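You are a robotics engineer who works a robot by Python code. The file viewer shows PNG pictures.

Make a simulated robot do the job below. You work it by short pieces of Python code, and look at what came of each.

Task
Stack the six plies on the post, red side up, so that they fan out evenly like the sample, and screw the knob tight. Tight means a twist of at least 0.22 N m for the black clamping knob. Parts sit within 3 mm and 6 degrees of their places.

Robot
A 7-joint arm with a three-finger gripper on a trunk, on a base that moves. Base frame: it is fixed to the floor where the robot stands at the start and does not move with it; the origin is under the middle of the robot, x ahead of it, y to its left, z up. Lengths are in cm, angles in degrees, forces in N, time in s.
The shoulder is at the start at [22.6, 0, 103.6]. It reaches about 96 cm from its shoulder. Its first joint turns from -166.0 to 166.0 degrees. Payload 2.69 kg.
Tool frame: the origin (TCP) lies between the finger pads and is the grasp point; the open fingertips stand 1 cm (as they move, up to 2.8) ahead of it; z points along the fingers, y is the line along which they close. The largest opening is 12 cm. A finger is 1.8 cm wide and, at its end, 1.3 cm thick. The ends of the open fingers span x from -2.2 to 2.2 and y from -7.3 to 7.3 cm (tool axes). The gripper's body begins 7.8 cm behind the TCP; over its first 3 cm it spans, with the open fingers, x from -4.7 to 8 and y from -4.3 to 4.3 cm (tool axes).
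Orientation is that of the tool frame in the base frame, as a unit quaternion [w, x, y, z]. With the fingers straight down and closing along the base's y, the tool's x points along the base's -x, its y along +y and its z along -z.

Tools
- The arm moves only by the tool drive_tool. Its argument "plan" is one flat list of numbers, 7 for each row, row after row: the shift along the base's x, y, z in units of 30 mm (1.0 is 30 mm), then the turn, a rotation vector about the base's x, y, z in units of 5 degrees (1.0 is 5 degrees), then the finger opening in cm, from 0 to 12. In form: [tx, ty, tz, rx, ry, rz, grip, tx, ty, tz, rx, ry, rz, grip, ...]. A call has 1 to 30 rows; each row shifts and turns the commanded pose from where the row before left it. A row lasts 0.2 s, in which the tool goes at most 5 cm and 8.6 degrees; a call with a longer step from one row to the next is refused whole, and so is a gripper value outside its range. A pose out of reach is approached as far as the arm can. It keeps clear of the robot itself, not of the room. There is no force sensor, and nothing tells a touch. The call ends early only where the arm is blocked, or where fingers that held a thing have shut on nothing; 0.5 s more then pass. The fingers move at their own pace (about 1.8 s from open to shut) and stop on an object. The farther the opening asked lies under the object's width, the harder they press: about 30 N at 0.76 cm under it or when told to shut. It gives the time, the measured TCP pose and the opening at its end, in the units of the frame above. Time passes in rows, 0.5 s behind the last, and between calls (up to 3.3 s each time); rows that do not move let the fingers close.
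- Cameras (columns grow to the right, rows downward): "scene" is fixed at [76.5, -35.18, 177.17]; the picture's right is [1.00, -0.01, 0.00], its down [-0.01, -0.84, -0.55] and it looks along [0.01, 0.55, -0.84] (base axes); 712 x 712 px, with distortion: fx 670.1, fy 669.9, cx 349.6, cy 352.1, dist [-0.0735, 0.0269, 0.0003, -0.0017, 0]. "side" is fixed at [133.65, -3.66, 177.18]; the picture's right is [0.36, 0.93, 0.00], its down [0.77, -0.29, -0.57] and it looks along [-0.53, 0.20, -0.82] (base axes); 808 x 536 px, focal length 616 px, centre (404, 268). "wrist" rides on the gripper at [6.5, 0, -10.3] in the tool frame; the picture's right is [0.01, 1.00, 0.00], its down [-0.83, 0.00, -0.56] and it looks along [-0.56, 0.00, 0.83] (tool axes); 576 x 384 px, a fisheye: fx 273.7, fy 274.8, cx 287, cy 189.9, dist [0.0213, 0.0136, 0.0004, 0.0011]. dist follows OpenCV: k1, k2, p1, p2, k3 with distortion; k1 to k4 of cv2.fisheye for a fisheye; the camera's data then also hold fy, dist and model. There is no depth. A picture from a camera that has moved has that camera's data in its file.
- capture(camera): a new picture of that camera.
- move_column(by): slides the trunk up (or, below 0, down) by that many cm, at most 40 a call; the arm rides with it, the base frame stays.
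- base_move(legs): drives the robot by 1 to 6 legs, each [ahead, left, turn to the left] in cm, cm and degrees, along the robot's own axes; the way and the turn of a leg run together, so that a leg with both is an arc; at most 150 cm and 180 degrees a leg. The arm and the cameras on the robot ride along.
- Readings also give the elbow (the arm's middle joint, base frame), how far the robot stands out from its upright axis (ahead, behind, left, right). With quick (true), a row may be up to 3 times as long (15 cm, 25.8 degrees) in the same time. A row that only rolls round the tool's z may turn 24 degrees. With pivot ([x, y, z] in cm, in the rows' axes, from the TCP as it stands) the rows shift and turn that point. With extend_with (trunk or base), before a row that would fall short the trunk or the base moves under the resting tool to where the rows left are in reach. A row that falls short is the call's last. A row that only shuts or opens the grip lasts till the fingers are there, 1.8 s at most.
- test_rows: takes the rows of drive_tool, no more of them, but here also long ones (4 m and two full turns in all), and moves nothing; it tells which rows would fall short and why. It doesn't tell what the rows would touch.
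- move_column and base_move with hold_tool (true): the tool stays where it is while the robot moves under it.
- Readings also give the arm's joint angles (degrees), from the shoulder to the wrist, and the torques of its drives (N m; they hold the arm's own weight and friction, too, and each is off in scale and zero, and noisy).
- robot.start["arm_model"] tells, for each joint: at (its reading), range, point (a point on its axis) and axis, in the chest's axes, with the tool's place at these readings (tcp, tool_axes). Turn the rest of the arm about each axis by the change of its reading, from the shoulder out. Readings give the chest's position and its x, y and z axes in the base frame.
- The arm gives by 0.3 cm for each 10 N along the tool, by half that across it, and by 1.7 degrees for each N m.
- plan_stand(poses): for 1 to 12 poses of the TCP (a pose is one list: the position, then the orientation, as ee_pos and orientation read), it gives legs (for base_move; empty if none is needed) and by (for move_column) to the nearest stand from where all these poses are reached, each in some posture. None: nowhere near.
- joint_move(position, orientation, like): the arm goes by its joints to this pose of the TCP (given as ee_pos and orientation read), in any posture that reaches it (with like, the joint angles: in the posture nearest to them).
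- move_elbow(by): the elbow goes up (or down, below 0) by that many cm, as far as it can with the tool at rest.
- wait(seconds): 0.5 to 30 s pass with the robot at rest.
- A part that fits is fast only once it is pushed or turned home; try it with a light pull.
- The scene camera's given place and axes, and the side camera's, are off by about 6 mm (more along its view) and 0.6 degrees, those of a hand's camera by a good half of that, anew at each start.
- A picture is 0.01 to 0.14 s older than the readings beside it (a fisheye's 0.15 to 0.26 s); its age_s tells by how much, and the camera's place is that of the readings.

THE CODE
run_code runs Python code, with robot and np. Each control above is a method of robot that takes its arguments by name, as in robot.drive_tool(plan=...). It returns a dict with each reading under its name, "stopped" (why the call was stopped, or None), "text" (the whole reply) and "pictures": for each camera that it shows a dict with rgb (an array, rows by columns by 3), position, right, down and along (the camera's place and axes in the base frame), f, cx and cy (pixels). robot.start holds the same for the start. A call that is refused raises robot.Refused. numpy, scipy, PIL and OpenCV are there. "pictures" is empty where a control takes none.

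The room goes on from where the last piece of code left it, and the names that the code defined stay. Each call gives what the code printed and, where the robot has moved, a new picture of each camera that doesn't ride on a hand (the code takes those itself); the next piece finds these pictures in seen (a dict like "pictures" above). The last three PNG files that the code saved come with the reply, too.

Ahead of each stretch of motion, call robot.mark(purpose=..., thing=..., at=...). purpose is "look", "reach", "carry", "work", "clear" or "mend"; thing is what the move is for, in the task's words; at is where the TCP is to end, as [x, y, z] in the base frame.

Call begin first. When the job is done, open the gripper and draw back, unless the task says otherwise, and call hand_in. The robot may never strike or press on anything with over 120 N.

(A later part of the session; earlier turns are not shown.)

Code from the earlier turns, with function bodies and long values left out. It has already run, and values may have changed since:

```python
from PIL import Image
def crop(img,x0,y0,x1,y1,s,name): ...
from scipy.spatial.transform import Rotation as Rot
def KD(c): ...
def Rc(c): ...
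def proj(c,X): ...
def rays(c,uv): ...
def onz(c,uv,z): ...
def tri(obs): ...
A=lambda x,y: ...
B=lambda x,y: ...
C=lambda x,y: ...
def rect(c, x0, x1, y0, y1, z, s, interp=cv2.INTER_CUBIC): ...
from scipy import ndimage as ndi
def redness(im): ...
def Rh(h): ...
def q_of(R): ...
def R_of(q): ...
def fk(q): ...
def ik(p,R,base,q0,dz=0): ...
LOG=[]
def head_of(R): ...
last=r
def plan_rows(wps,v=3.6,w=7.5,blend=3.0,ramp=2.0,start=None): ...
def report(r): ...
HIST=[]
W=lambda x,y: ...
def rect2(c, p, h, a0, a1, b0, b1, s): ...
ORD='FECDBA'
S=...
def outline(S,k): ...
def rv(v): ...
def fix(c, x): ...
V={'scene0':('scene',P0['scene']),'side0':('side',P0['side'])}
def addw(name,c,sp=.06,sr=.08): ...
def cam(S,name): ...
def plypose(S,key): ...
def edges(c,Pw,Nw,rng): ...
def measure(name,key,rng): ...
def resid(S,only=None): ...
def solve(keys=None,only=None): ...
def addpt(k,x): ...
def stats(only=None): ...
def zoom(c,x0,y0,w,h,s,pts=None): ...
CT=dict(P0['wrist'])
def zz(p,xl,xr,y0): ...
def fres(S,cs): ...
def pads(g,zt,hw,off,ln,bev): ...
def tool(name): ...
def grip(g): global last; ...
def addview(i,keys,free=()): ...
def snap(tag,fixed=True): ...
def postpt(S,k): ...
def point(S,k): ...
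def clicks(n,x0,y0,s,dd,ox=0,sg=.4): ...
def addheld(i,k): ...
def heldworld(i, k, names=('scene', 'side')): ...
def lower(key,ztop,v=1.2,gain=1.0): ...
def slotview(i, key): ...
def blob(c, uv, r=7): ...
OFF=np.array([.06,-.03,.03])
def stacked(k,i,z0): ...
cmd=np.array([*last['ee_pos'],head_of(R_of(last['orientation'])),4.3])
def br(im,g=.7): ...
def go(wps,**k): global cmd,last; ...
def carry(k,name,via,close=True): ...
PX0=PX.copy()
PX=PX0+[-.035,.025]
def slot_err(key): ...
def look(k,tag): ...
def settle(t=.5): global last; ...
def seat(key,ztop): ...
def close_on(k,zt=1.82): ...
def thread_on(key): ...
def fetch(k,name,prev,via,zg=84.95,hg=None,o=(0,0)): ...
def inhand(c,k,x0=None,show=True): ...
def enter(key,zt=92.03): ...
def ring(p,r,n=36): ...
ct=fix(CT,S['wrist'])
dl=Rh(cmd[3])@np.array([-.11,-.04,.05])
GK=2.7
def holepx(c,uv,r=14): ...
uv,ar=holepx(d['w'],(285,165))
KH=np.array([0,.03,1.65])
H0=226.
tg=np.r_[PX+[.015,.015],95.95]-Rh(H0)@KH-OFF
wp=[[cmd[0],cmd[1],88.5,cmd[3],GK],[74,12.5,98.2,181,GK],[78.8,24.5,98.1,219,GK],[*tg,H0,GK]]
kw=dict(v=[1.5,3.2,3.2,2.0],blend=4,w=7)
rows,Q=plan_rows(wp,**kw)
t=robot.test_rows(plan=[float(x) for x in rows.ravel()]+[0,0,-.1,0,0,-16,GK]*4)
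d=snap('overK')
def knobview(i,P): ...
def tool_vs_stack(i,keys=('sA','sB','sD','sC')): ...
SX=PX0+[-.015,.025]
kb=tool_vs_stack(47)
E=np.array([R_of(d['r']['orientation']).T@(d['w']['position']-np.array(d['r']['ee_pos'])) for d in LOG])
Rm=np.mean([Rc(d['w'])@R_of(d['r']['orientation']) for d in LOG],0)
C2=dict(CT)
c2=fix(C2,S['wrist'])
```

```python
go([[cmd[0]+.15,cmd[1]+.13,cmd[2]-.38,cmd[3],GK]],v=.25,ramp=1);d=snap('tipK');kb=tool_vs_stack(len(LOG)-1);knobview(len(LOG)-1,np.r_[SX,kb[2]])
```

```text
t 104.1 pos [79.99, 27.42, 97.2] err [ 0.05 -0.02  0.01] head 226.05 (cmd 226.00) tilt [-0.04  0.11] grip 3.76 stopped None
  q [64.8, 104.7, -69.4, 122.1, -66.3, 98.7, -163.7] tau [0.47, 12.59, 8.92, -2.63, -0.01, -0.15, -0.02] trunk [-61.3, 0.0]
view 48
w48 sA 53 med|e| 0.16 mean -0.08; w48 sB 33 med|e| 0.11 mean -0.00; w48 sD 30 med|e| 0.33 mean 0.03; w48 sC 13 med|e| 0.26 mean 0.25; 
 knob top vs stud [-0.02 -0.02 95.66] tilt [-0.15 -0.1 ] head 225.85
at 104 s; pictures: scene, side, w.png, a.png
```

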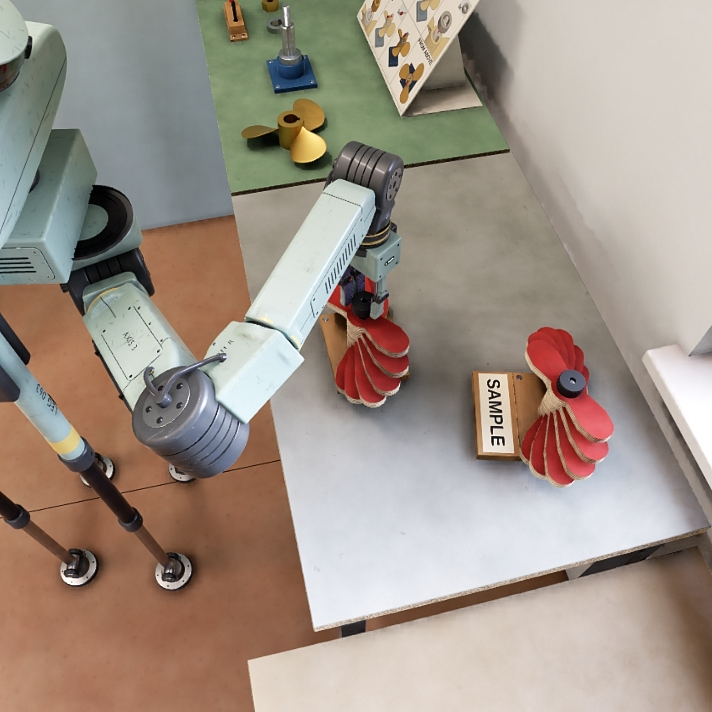

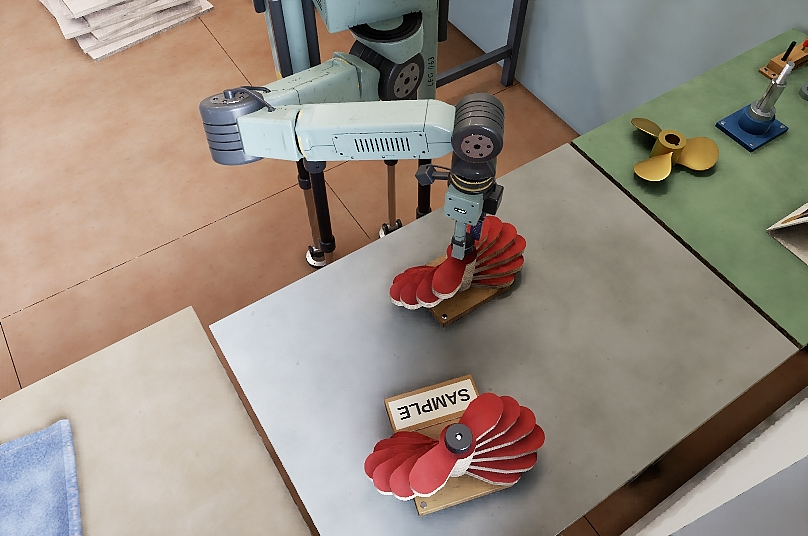

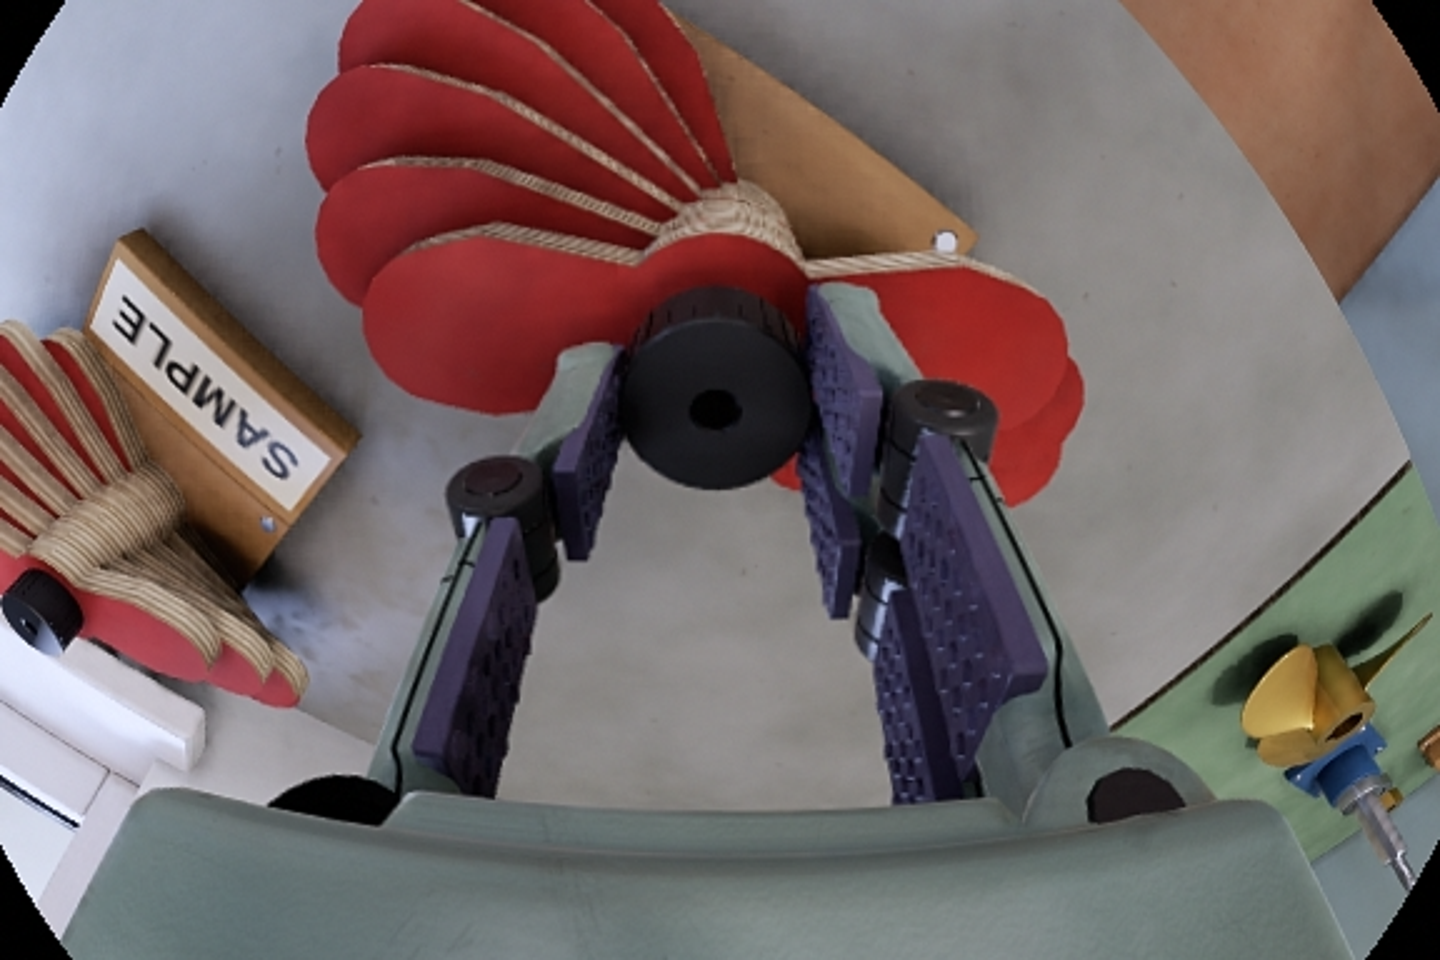

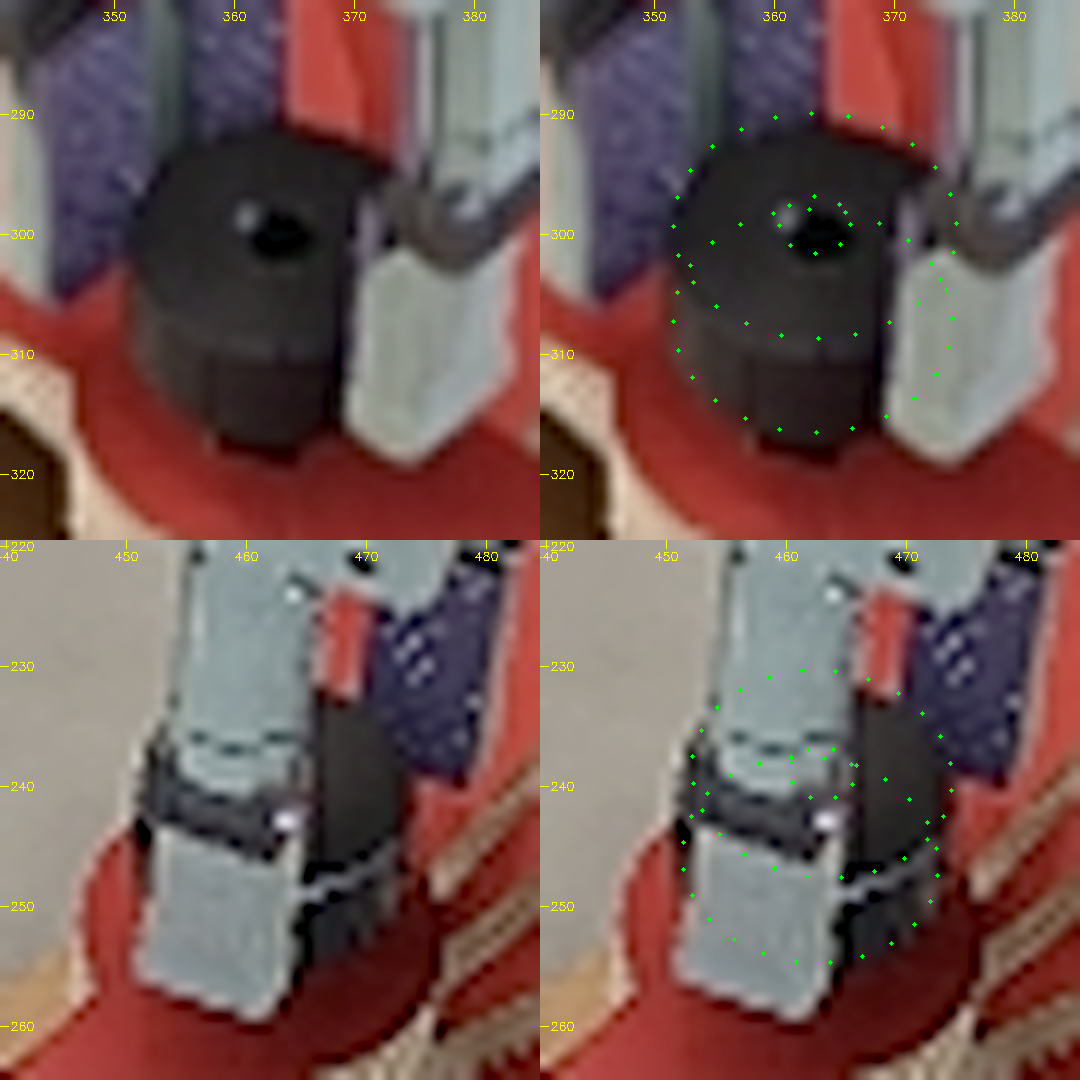

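```python
go([[cmd[0],cmd[1],cmd[2]-.6,cmd[3],GK]],v=.25,ramp=1);d=snap('onK');kb=tool_vs_stack(len(LOG)-1);knobview(len(LOG)-1,np.r_[SX,kb[2]]);print(holepx(d['w'],(285,165)))
```

```text
t 105.4 pos [80.09, 27.38, 96.6] err [ 0.15 -0.06  0.01] head 226.05 (cmd 226.00) tilt [-0.04  0.11] grip 3.76 stopped None
  q [64.8, 104.3, -70.1, 122.6, -66.9, 98.3, -163.5] tau [1.06, 12.61, 9.26, -2.4, 0.04, -0.14, -0.04] trunk [-61.3, 0.0]
view 49
w49 sA 51 med|e| 0.13 mean -0.09; w49 sB 34 med|e| 0.13 mean 0.03; w49 sD 30 med|e| 0.28 mean 0.02; w49 sC 14 med|e| 0.12 mean -0.01; 
 knob top vs stud [ 0.05  0.05 94.98] tilt [-0.19 -0.1 ] head 225.87
(array([285.54, 163.43]), np.float64(258.7159090909091))
at 105 s; pictures: scene, side, w.png, a.png
```

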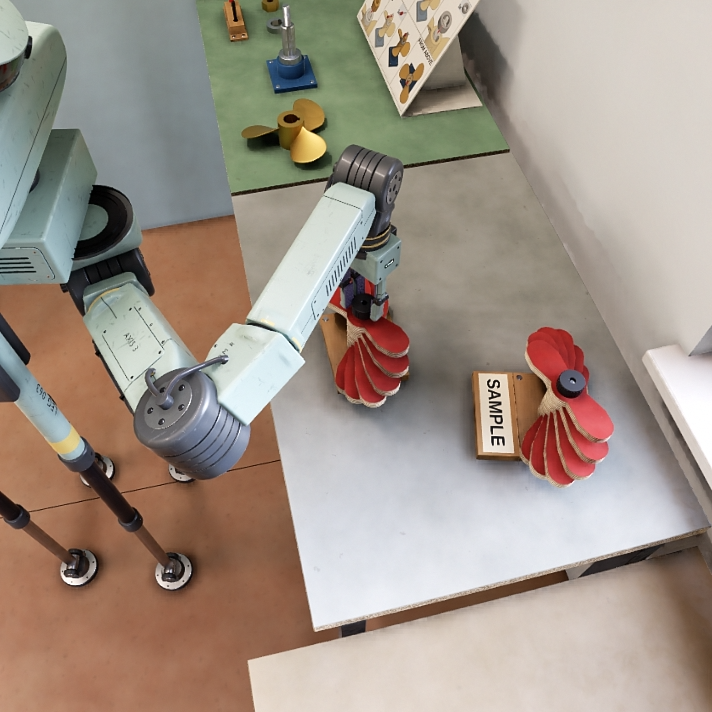

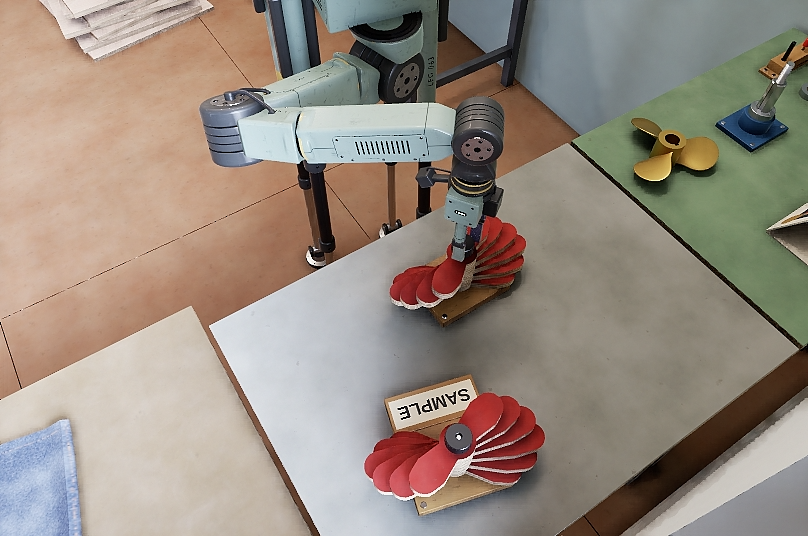

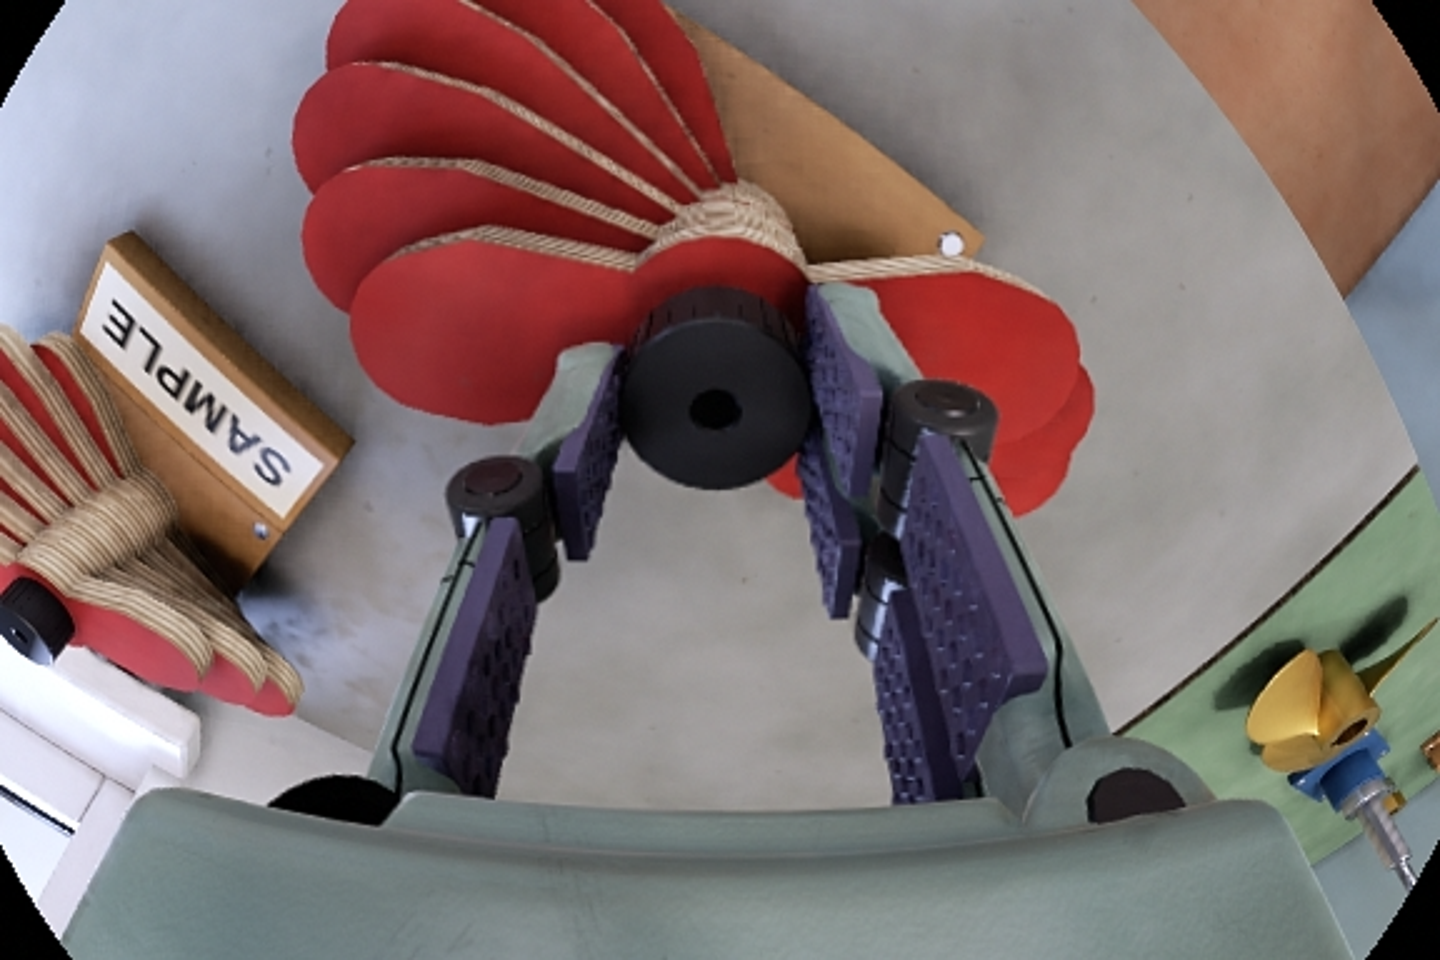

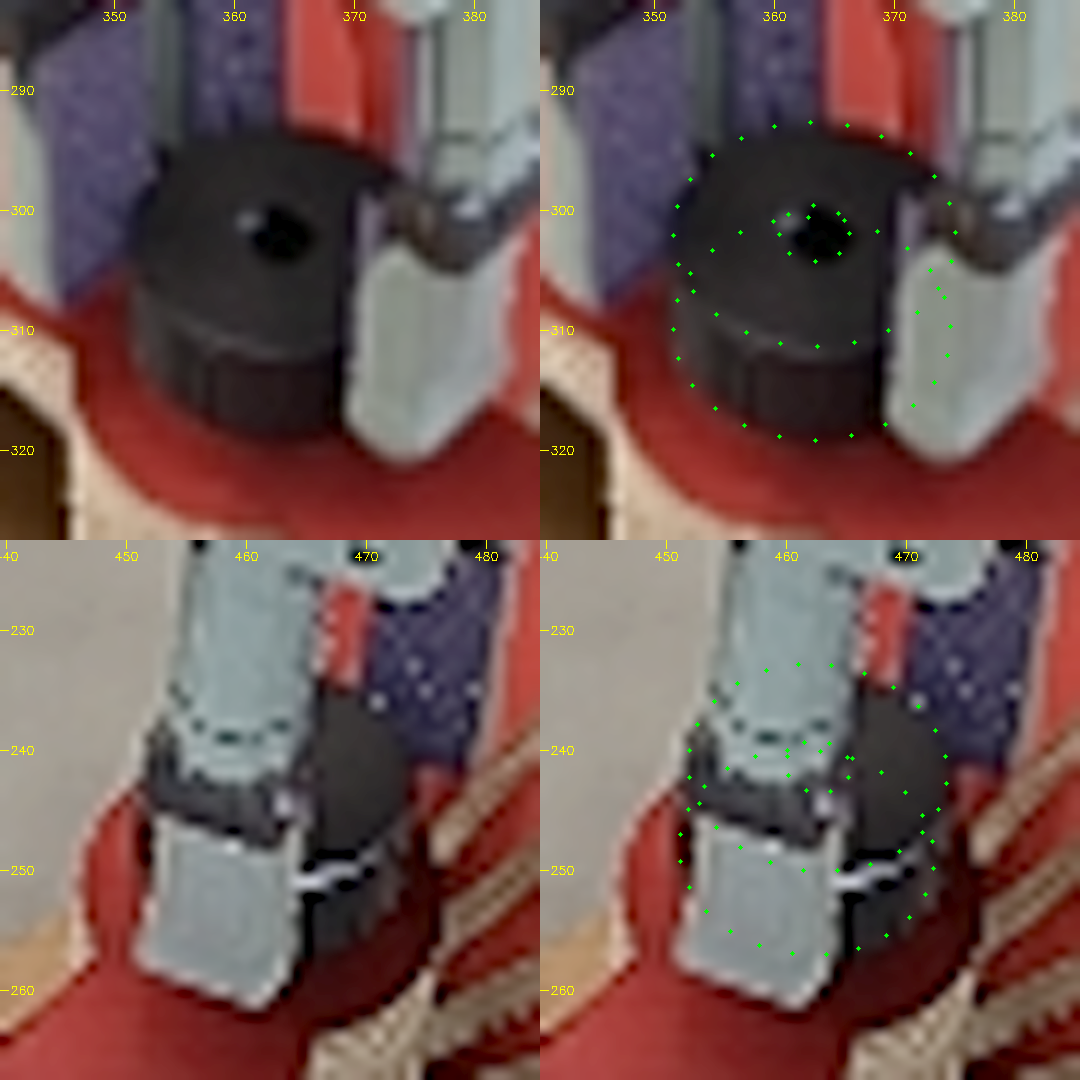

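```python
go([[cmd[0]-.05,cmd[1]-.01,cmd[2]-.42,cmd[3],GK]],v=.22,ramp=1);d=snap('onK2');kb=tool_vs_stack(len(LOG)-1);knobview(len(LOG)-1,np.r_[SX,kb[2]]);print(holepx(d['w'],(285,165)))
import os;os.remove('w.png')
```

```text
t 106.2 pos [79.88, 27.47, 96.14] err [-0.01  0.04 -0.03] head 226.05 (cmd 226.00) tilt [0.02 0.26] grip 3.76 stopped None
  q [64.9, 103.9, -70.6, 123.1, -67.4, 97.9, -163.3] tau [0.06, 13.3, 8.67, -1.06, 0.48, -0.23, 0.05] trunk [-61.3, 0.0]
view 50
w50 sA 50 med|e| 0.15 mean -0.09; w50 sB 31 med|e| 0.10 mean 0.02; w50 sD 30 med|e| 0.28 mean -0.06; w50 sC 16 med|e| 0.19 mean -0.04; 
 knob top vs stud [-0.03  0.04 94.59] tilt [-0.13 -0.14] head 225.86
(array([285.6 , 164.05]), np.float64(232.10000000000002))
at 106 s; pictures: scene, side, a.png
```

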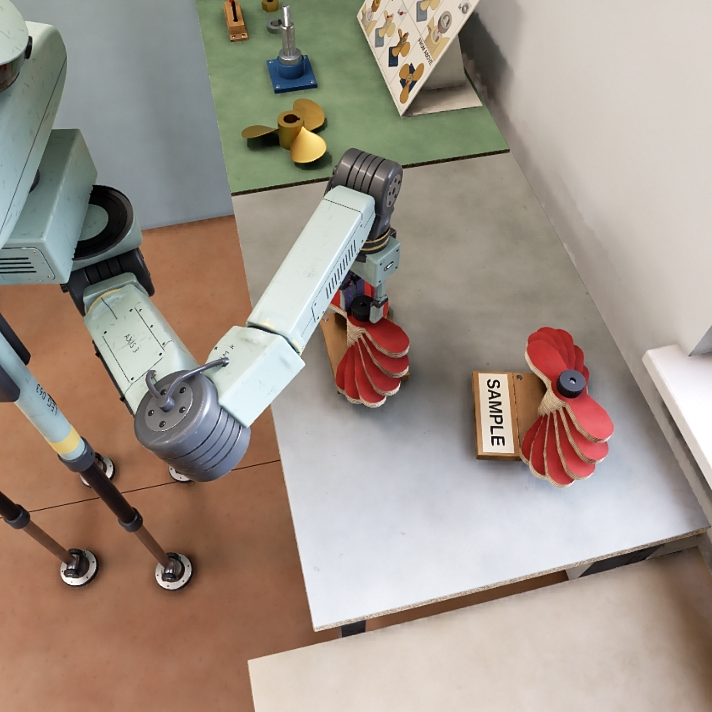

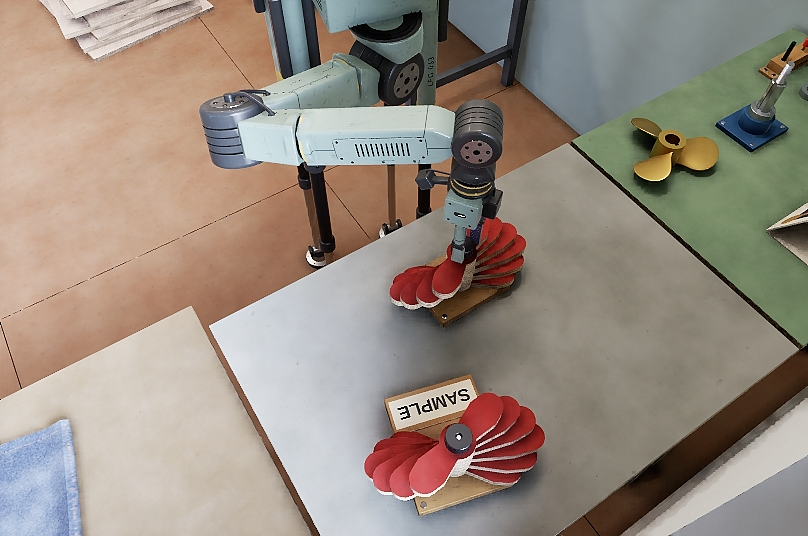

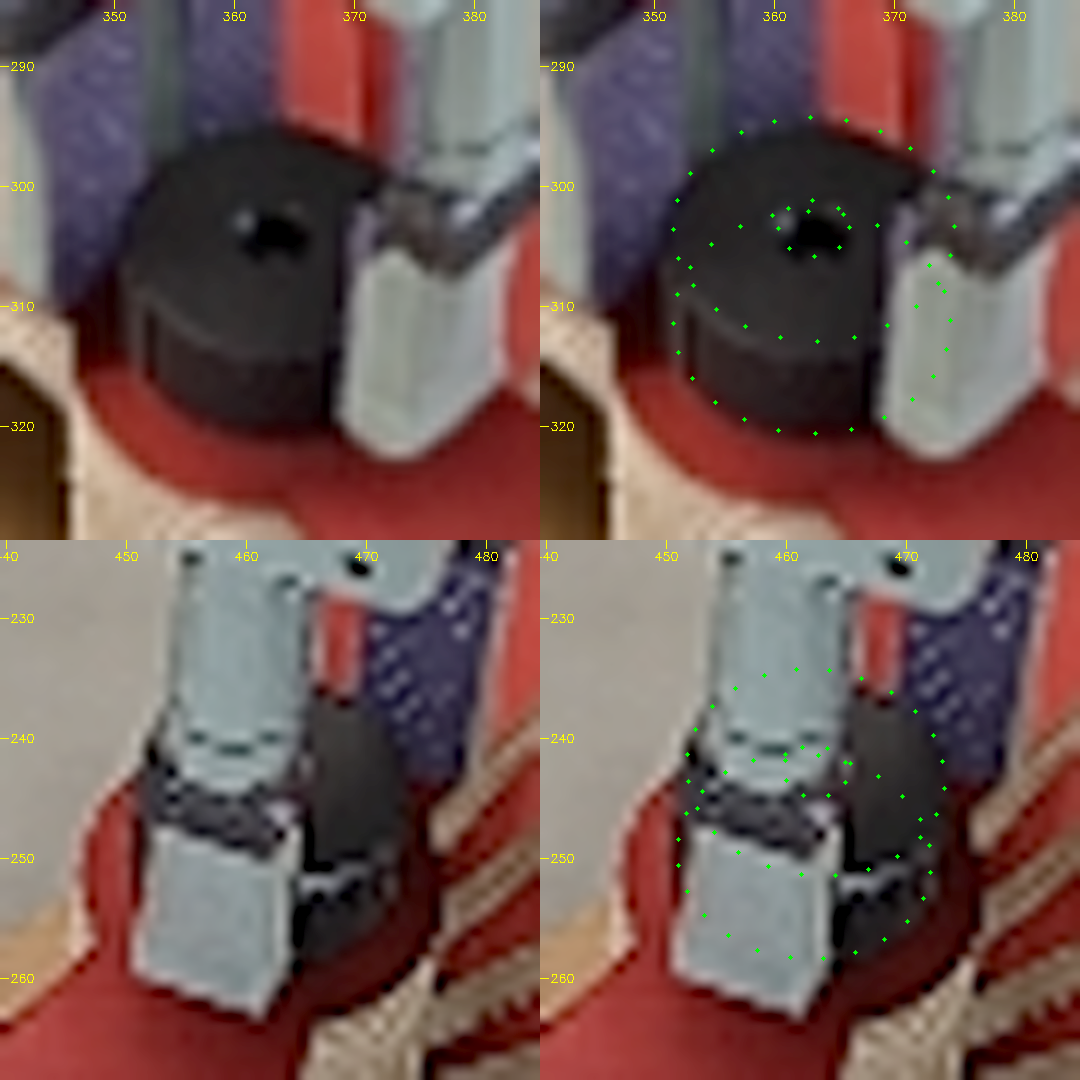

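```python
def turn(steps,dz=None,g=None):
    global last
    g=cmd[4] if g is None else g;dz=np.zeros(len(steps)) if dz is None else np.r_[dz,np.zeros(len(steps)-len(dz))]
    rows=np.array([[0,0,z/3,0,0,a/5,g] for a,z in zip(steps,dz)])
    last=robot.drive_tool(plan=[float(x) for x in rows.ravel()]);cmd[2]+=sum(dz);cmd[3]+=sum(steps);cmd[4]=g
    HIST.append((cmd.copy(),{a:b for a,b in last.items() if a!='pictures'}));report(last)
    print('  lag %.2f'%((head_of(R_of(last['orientation']))-cmd[3]+180)%360-180))
    if last['stopped']: raise RuntimeError(last['text'])
def kcheck(tag):
    d=snap(tag);kb=tool_vs_stack(len(LOG)-1);knobview(len(LOG)-1,np.r_[SX,kb[2]]);return kb
robot.mark(purpose='work',thing='knob',at=[float(cmd[0]),float(cmd[1]),95.6])
turn([-3,-7,-8,-8,-14,-18,-18,-18,-16,-10],dz=[-.09,-.08,-.07,-.06]);kb=kcheck('turn1')
```

```text
t 108.8 pos [79.83, 27.41, 96.0] err [-0.06 -0.02  0.13] head 105.85 (cmd 106.00) tilt [ 0.14 -0.39] grip 3.76 stopped None
  q [66.8, 109.9, -73.5, 123.4, -64.8, 92.3, -45.3] tau [-1.91, 11.72, 8.89, -2.47, 0.03, -1.59, 0.02] trunk [-61.3, 0.0]
  lag -0.15
view 51
w51 sA 32 med|e| 0.12 mean -0.02; w51 sB 16 med|e| 0.09 mean -0.02; w51 sD 14 med|e| 0.60 mean -0.60; w51 sC 16 med|e| 0.38 mean 0.17; 
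 knob top vs stud [ 0.04  0.03 94.41] tilt [-0.06 -0.43] head 106.09
at 109 s; pictures: scene, side, w.png, a.png
```

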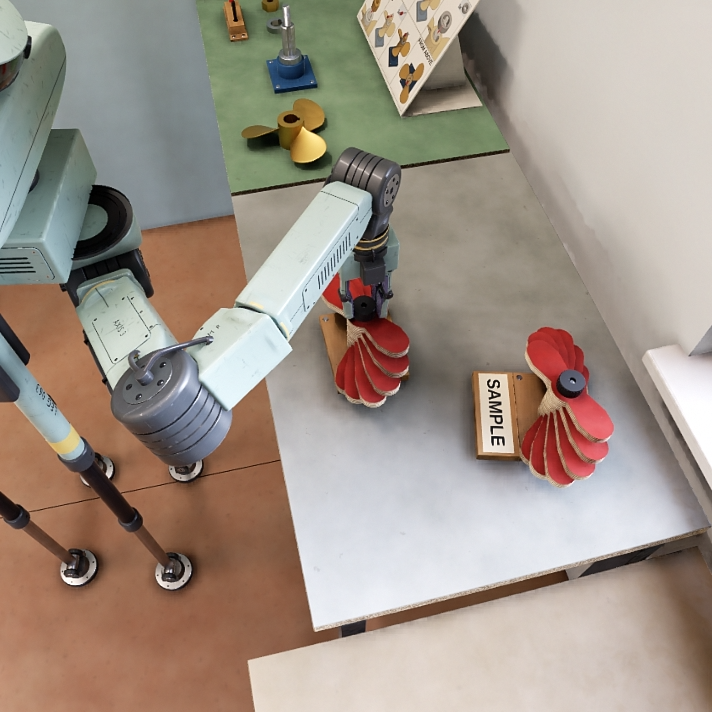

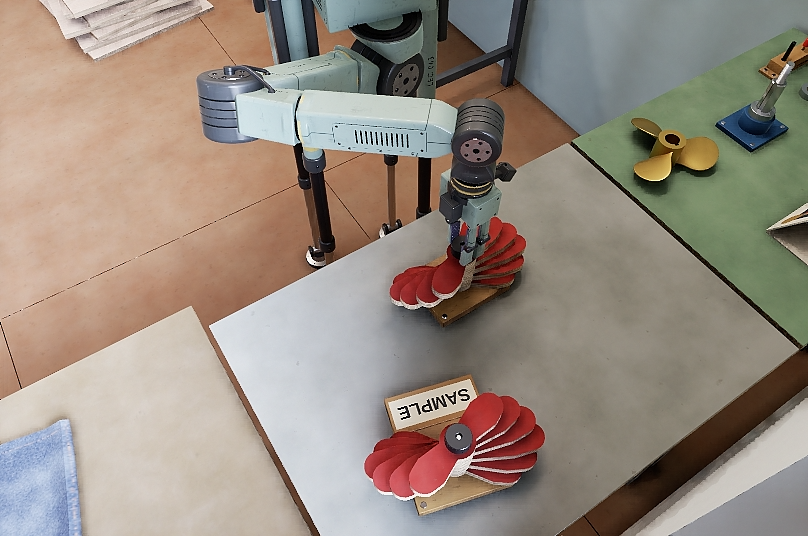

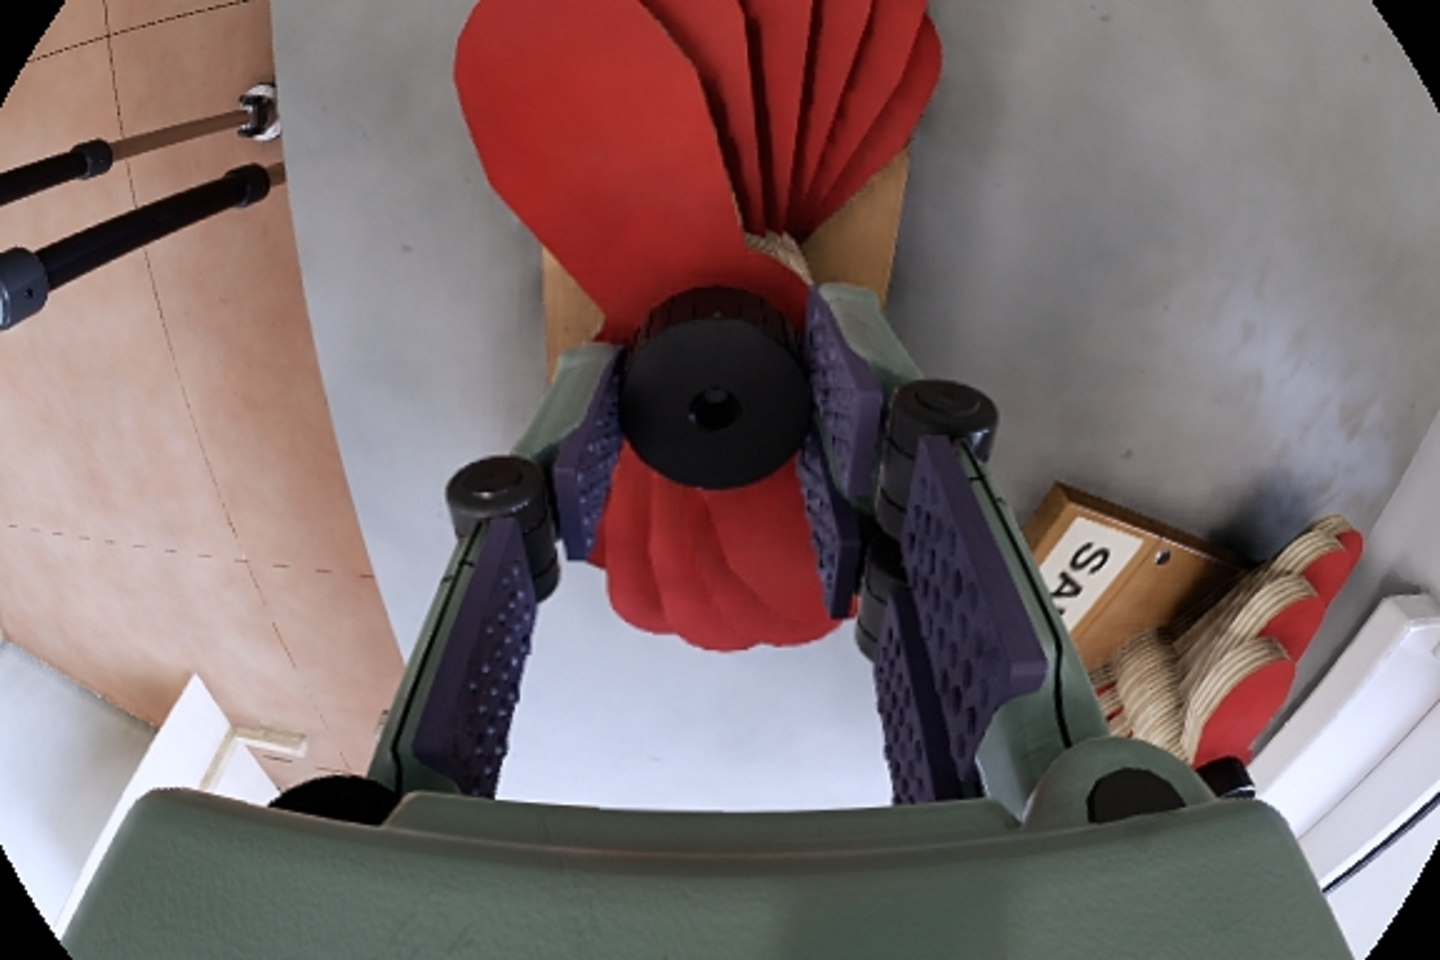

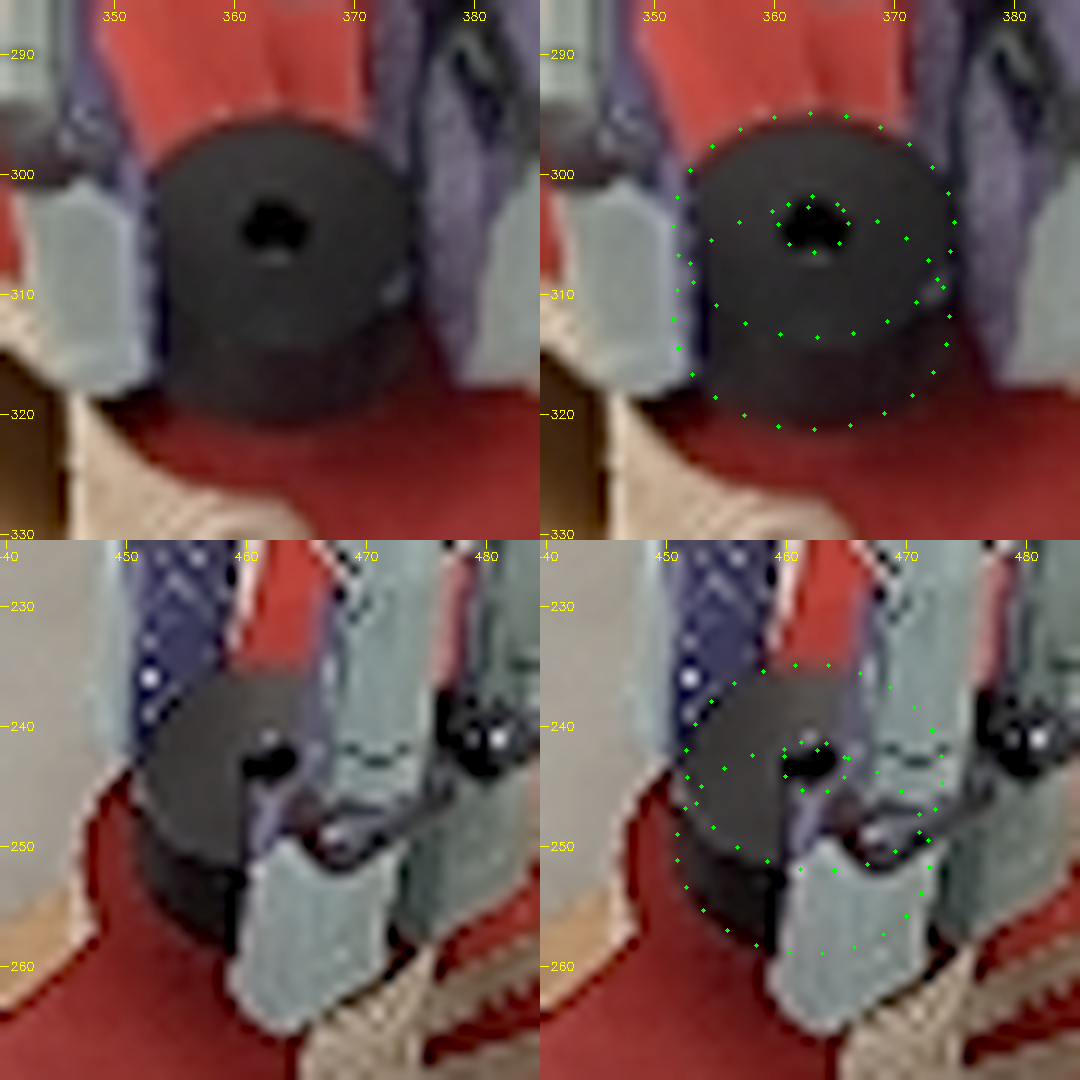

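```python
def turn(steps,d=(0,0,0),n=3,g=None):
    global last
    g=np.broadcast_to(cmd[4] if g is None else g,len(steps));d=np.array(d,float)
    rows=np.array([[*(d/n/3*(i<n)),0,0,a/5,g[i]] for i,a in enumerate(steps)])
    last=robot.drive_tool(plan=[float(x) for x in rows.ravel()]);cmd[:3]+=d;cmd[3]+=sum(steps);cmd[4]=g[-1]
    HIST.append((cmd.copy(),{a:b for a,b in last.items() if a!='pictures'}));report(last)
    print('  lag %.2f'%((head_of(R_of(last['orientation']))-cmd[3]+180)%360-180))
    if last['stopped']: raise RuntimeError(last['text'])
turn([-4,-8,-8,-14,-18,-18,-18,-18,-18,-18,-18,-18,-14,-8],d=(-.07,-.11,-.15));kb=kcheck('turn2')
```

```text
t 111.9 pos [79.96, 27.56, 95.95] err [0.14 0.24 0.23] head 266.03 (cmd -94.00) tilt [0.01 0.32] grip 3.76 stopped None
  q [67.2, 110.3, -74.0, 123.3, -64.2, 91.2, 153.9] tau [1.62, 11.89, 6.81, -1.95, -0.04, 0.19, 0.08] trunk [-61.3, 0.0]
  lag 0.03
view 52
w52 sA 35 med|e| 0.13 mean -0.05; w52 sB 3 med|e| 0.51 mean 0.51; w52 sD 6 med|e| 0.73 mean -0.58; w52 sC 10 med|e| 0.64 mean -0.21; 
 knob top vs stud [ 0.03  0.01 94.38] tilt [ 0.14 -0.07] head 267.08
at 112 s; pictures: scene, side, w.png, a.png
```

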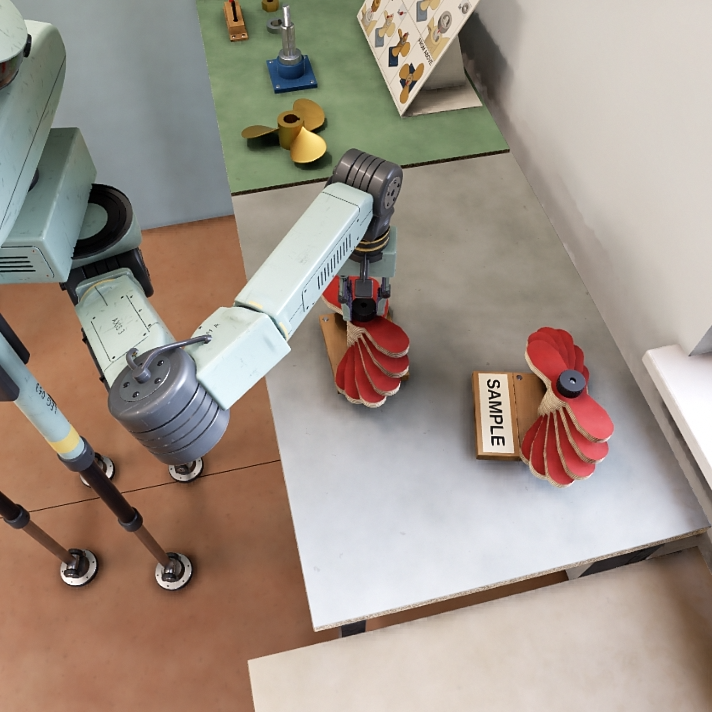

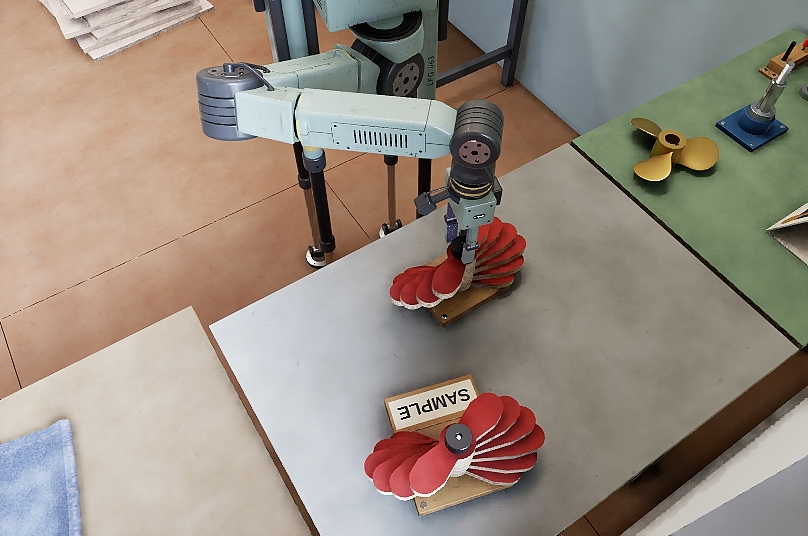

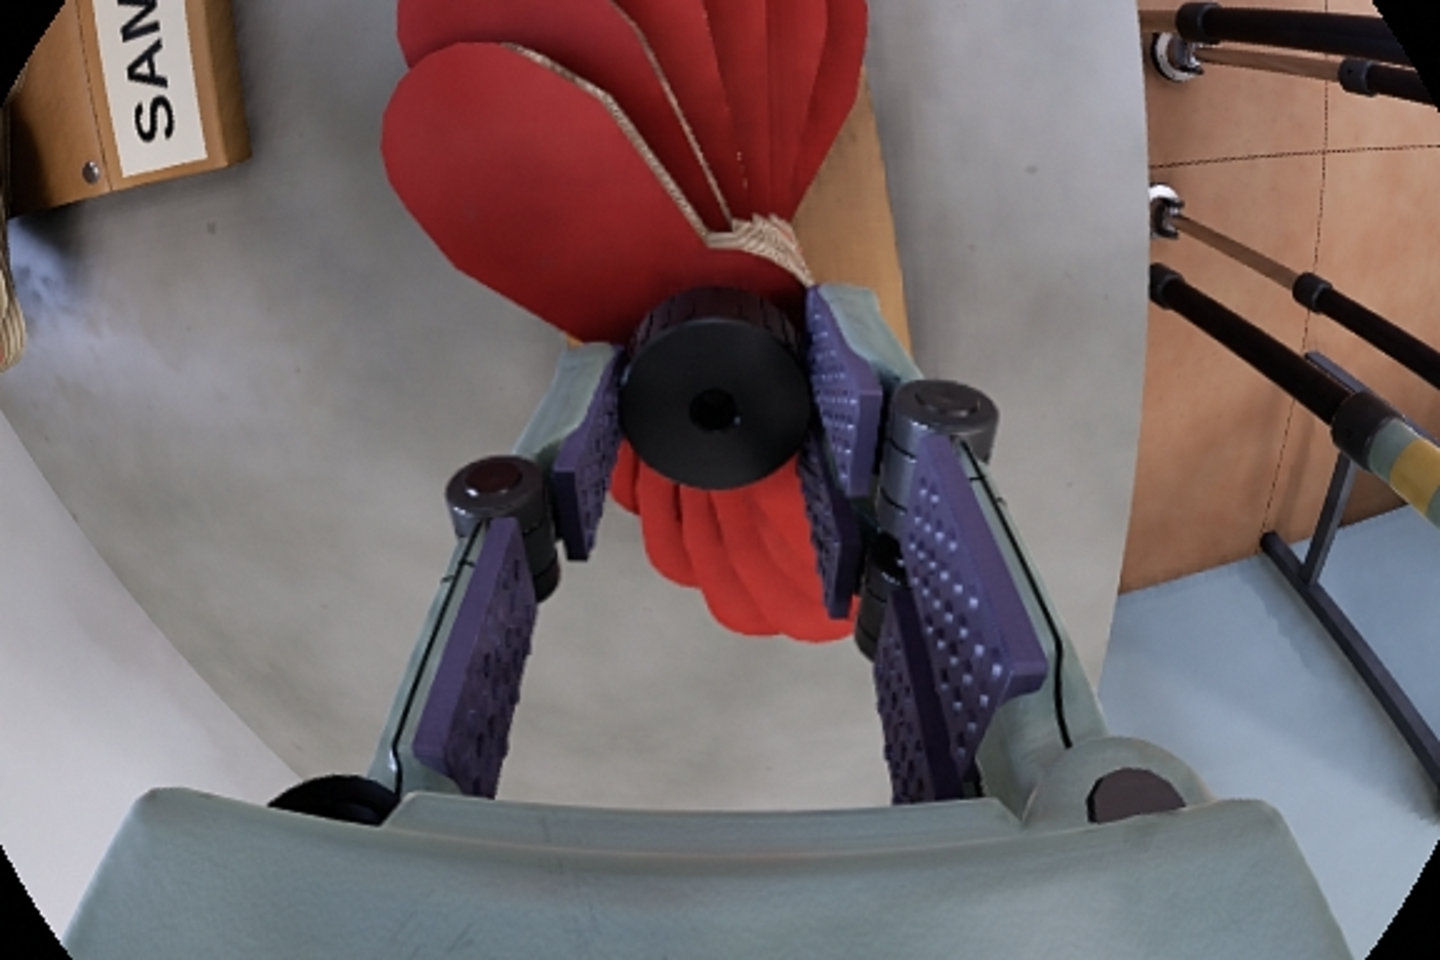

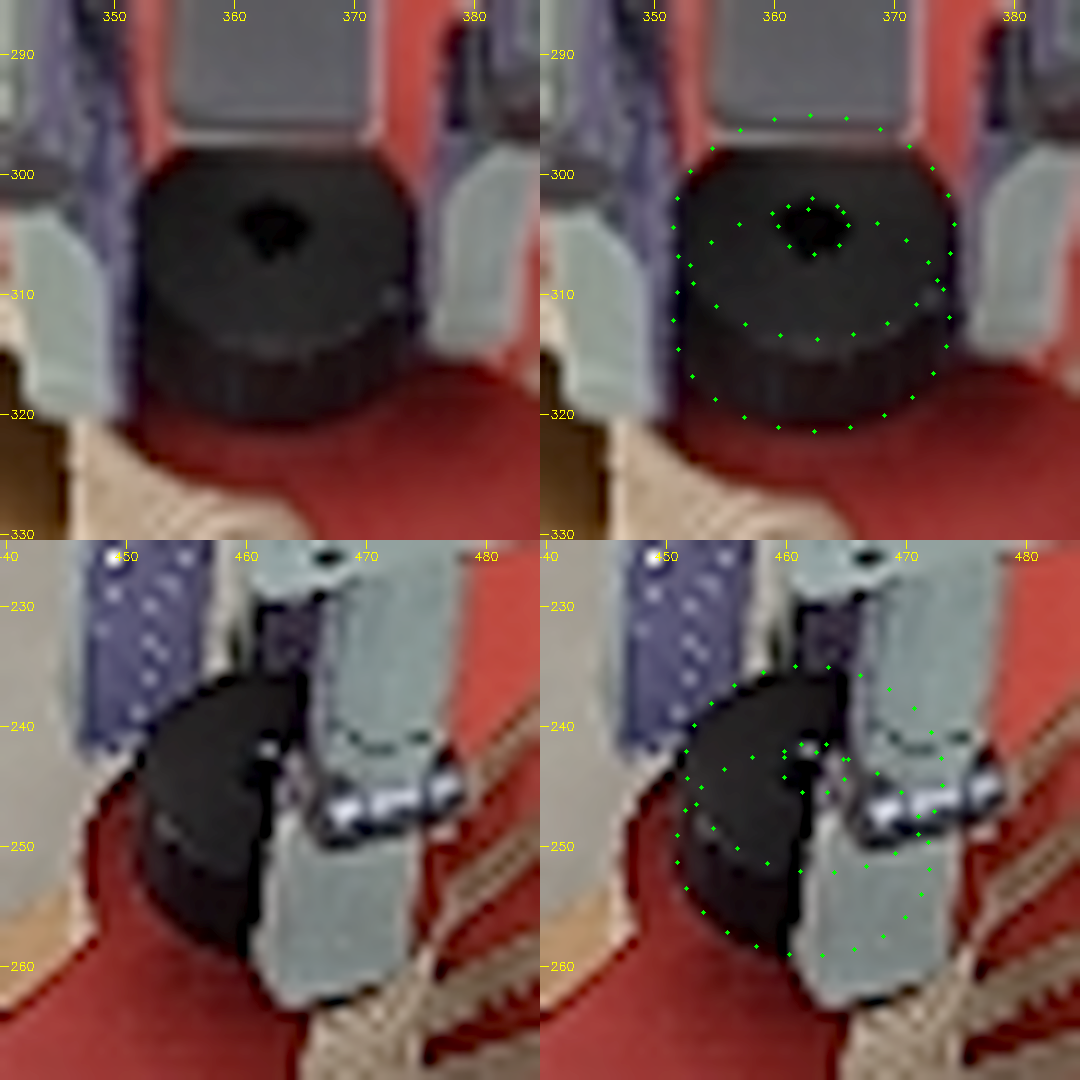

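```python
def rewind(a=324,dz=.22,xy=(0,0)):
    grip(5.0)
    head=[4,8,15];tail=[16,8,3];n=int(np.ceil((a-sum(head)-sum(tail))/23.));mid=[(a-sum(head)-sum(tail))/n]*n
    turn(head+mid+tail,d=(*xy,dz),n=2)
    snap('open');grip(GK)
rewind(320,.24,(.02,.04));kb=kcheck('regrip1');print(holepx(LOG[-1]['w'],(285,165)))
def knobz(i,z0=94.3,verbose=False):
    # height of the knob from its outline against the red ply, with its axis on the stud
    out=[]
    for n in('scene','side'):
        c=cam(S,n+'0');c['rgb']=LOG[i][n]['rgb'];az=np.arctan2(*(c['position'][:2]-SX)[::-1]);res=[]
        f=c['rgb'][...,0].astype(float)
        for a0,dz,rr in((az,-2.0,1.85),(az+np.pi,0,1.82)):
            zs=[]
            for a in a0+np.radians(np.linspace(-55,55,23)):
                z=np.linspace(93.2,95.3,85);P=np.c_[np.full(85,SX[0]+rr*np.cos(a)),np.full(85,SX[1]+rr*np.sin(a)),z+dz];uv=proj(c,P)
                y=ndi.map_coordinates(f,uv.T[::-1],order=1);g=ndi.map_coordinates(redness(c['rgb']),uv.T[::-1],order=1)
                if dz==0: y=y[::-1];z=z[::-1];g=g[::-1]
                j=int(np.argmax(y[10:-26]-y[26:-10]))+18;hi_=y[j-16:j-11].mean();lo_=y[j+12:j+17].mean()
                if g[j-16:j-11].mean()<.25 or hi_-lo_<25 or lo_>45: continue
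                w=np.clip((y[j-12:j+13]-lo_)/(hi_-lo_),0,1);zs.append(np.interp(j-12.5+w.sum(),np.arange(85),z))
            res.append('%.3f(%d)'%(np.median(zs) if zs else np.nan,len(zs)))
        out.append((n,res))
    print(i,LOG[i]['tag'],out)
for i in range(50,len(LOG)): knobz(i)
```

```text
t 112.4 pos [79.86, 27.34, 95.7] err [ 0.04  0.02 -0.02] head 265.87 (cmd -94.00) tilt [0.01 0.32] grip 5.02 stopped None
  q [67.3, 110.1, -74.2, 123.5, -64.4, 91.1, 153.9] tau [0.71, 11.94, 8.76, -2.71, 0.02, -0.18, -0.04] trunk [-61.3, 0.0]
t 116.5 pos [79.99, 27.47, 95.99] err [0.15 0.11 0.03] head 226.16 (cmd 226.00) tilt [-0.33  0.48] grip 5.02 stopped None
  q [63.8, 100.9, -69.4, 123.0, -68.9, 100.5, -162.5] tau [0.75, 13.85, 9.48, -1.85, 0.12, -0.12, 0.08] trunk [-61.3, 0.0]
  lag 0.16
view 53
t 117.4 pos [79.98, 27.46, 96.0] err [0.14 0.1  0.04] head 226.05 (cmd 226.00) tilt [-0.28  0.38] grip 3.79 stopped None
  q [63.8, 100.9, -69.4, 123.0, -68.9, 100.5, -162.4] tau [0.6, 13.43, 9.05, -1.87, 0.13, -0.16, 0.04] trunk [-61.3, 0.0]
view 54
w54 sA 50 med|e| 0.17 mean -0.06; w54 sB 29 med|e| 0.12 mean 0.00; w54 sD 32 med|e| 0.27 mean -0.11; w54 sC 14 med|e| 0.21 mean -0.10; 
 knob top vs stud [ 0.04  0.06 94.38] tilt [-0.34  0.18] head 226.00
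(array([284.91, 163.14]), np.float64(213.5))
50 onK2 [('scene', ['94.466(16)', '94.451(12)']), ('side', ['nan(0)', '94.441(2)'])]
51 turn1 [('scene', ['94.331(20)', '94.383(17)']), ('side', ['94.358(10)', 'nan(0)'])]
52 turn2 [('scene', ['94.289(21)', '94.361(4)']), ('side', ['94.315(11)', 'nan(0)'])]
53 open [('scene', ['94.300(18)', '94.293(17)']), ('side', ['nan(0)', '94.374(2)'])]
54 regrip1 [('scene', ['94.307(14)', '94.321(12)']), ('side', ['nan(0)', '94.318(3)'])]
at 117 s; pictures: scene, side, w.png, a.png
```

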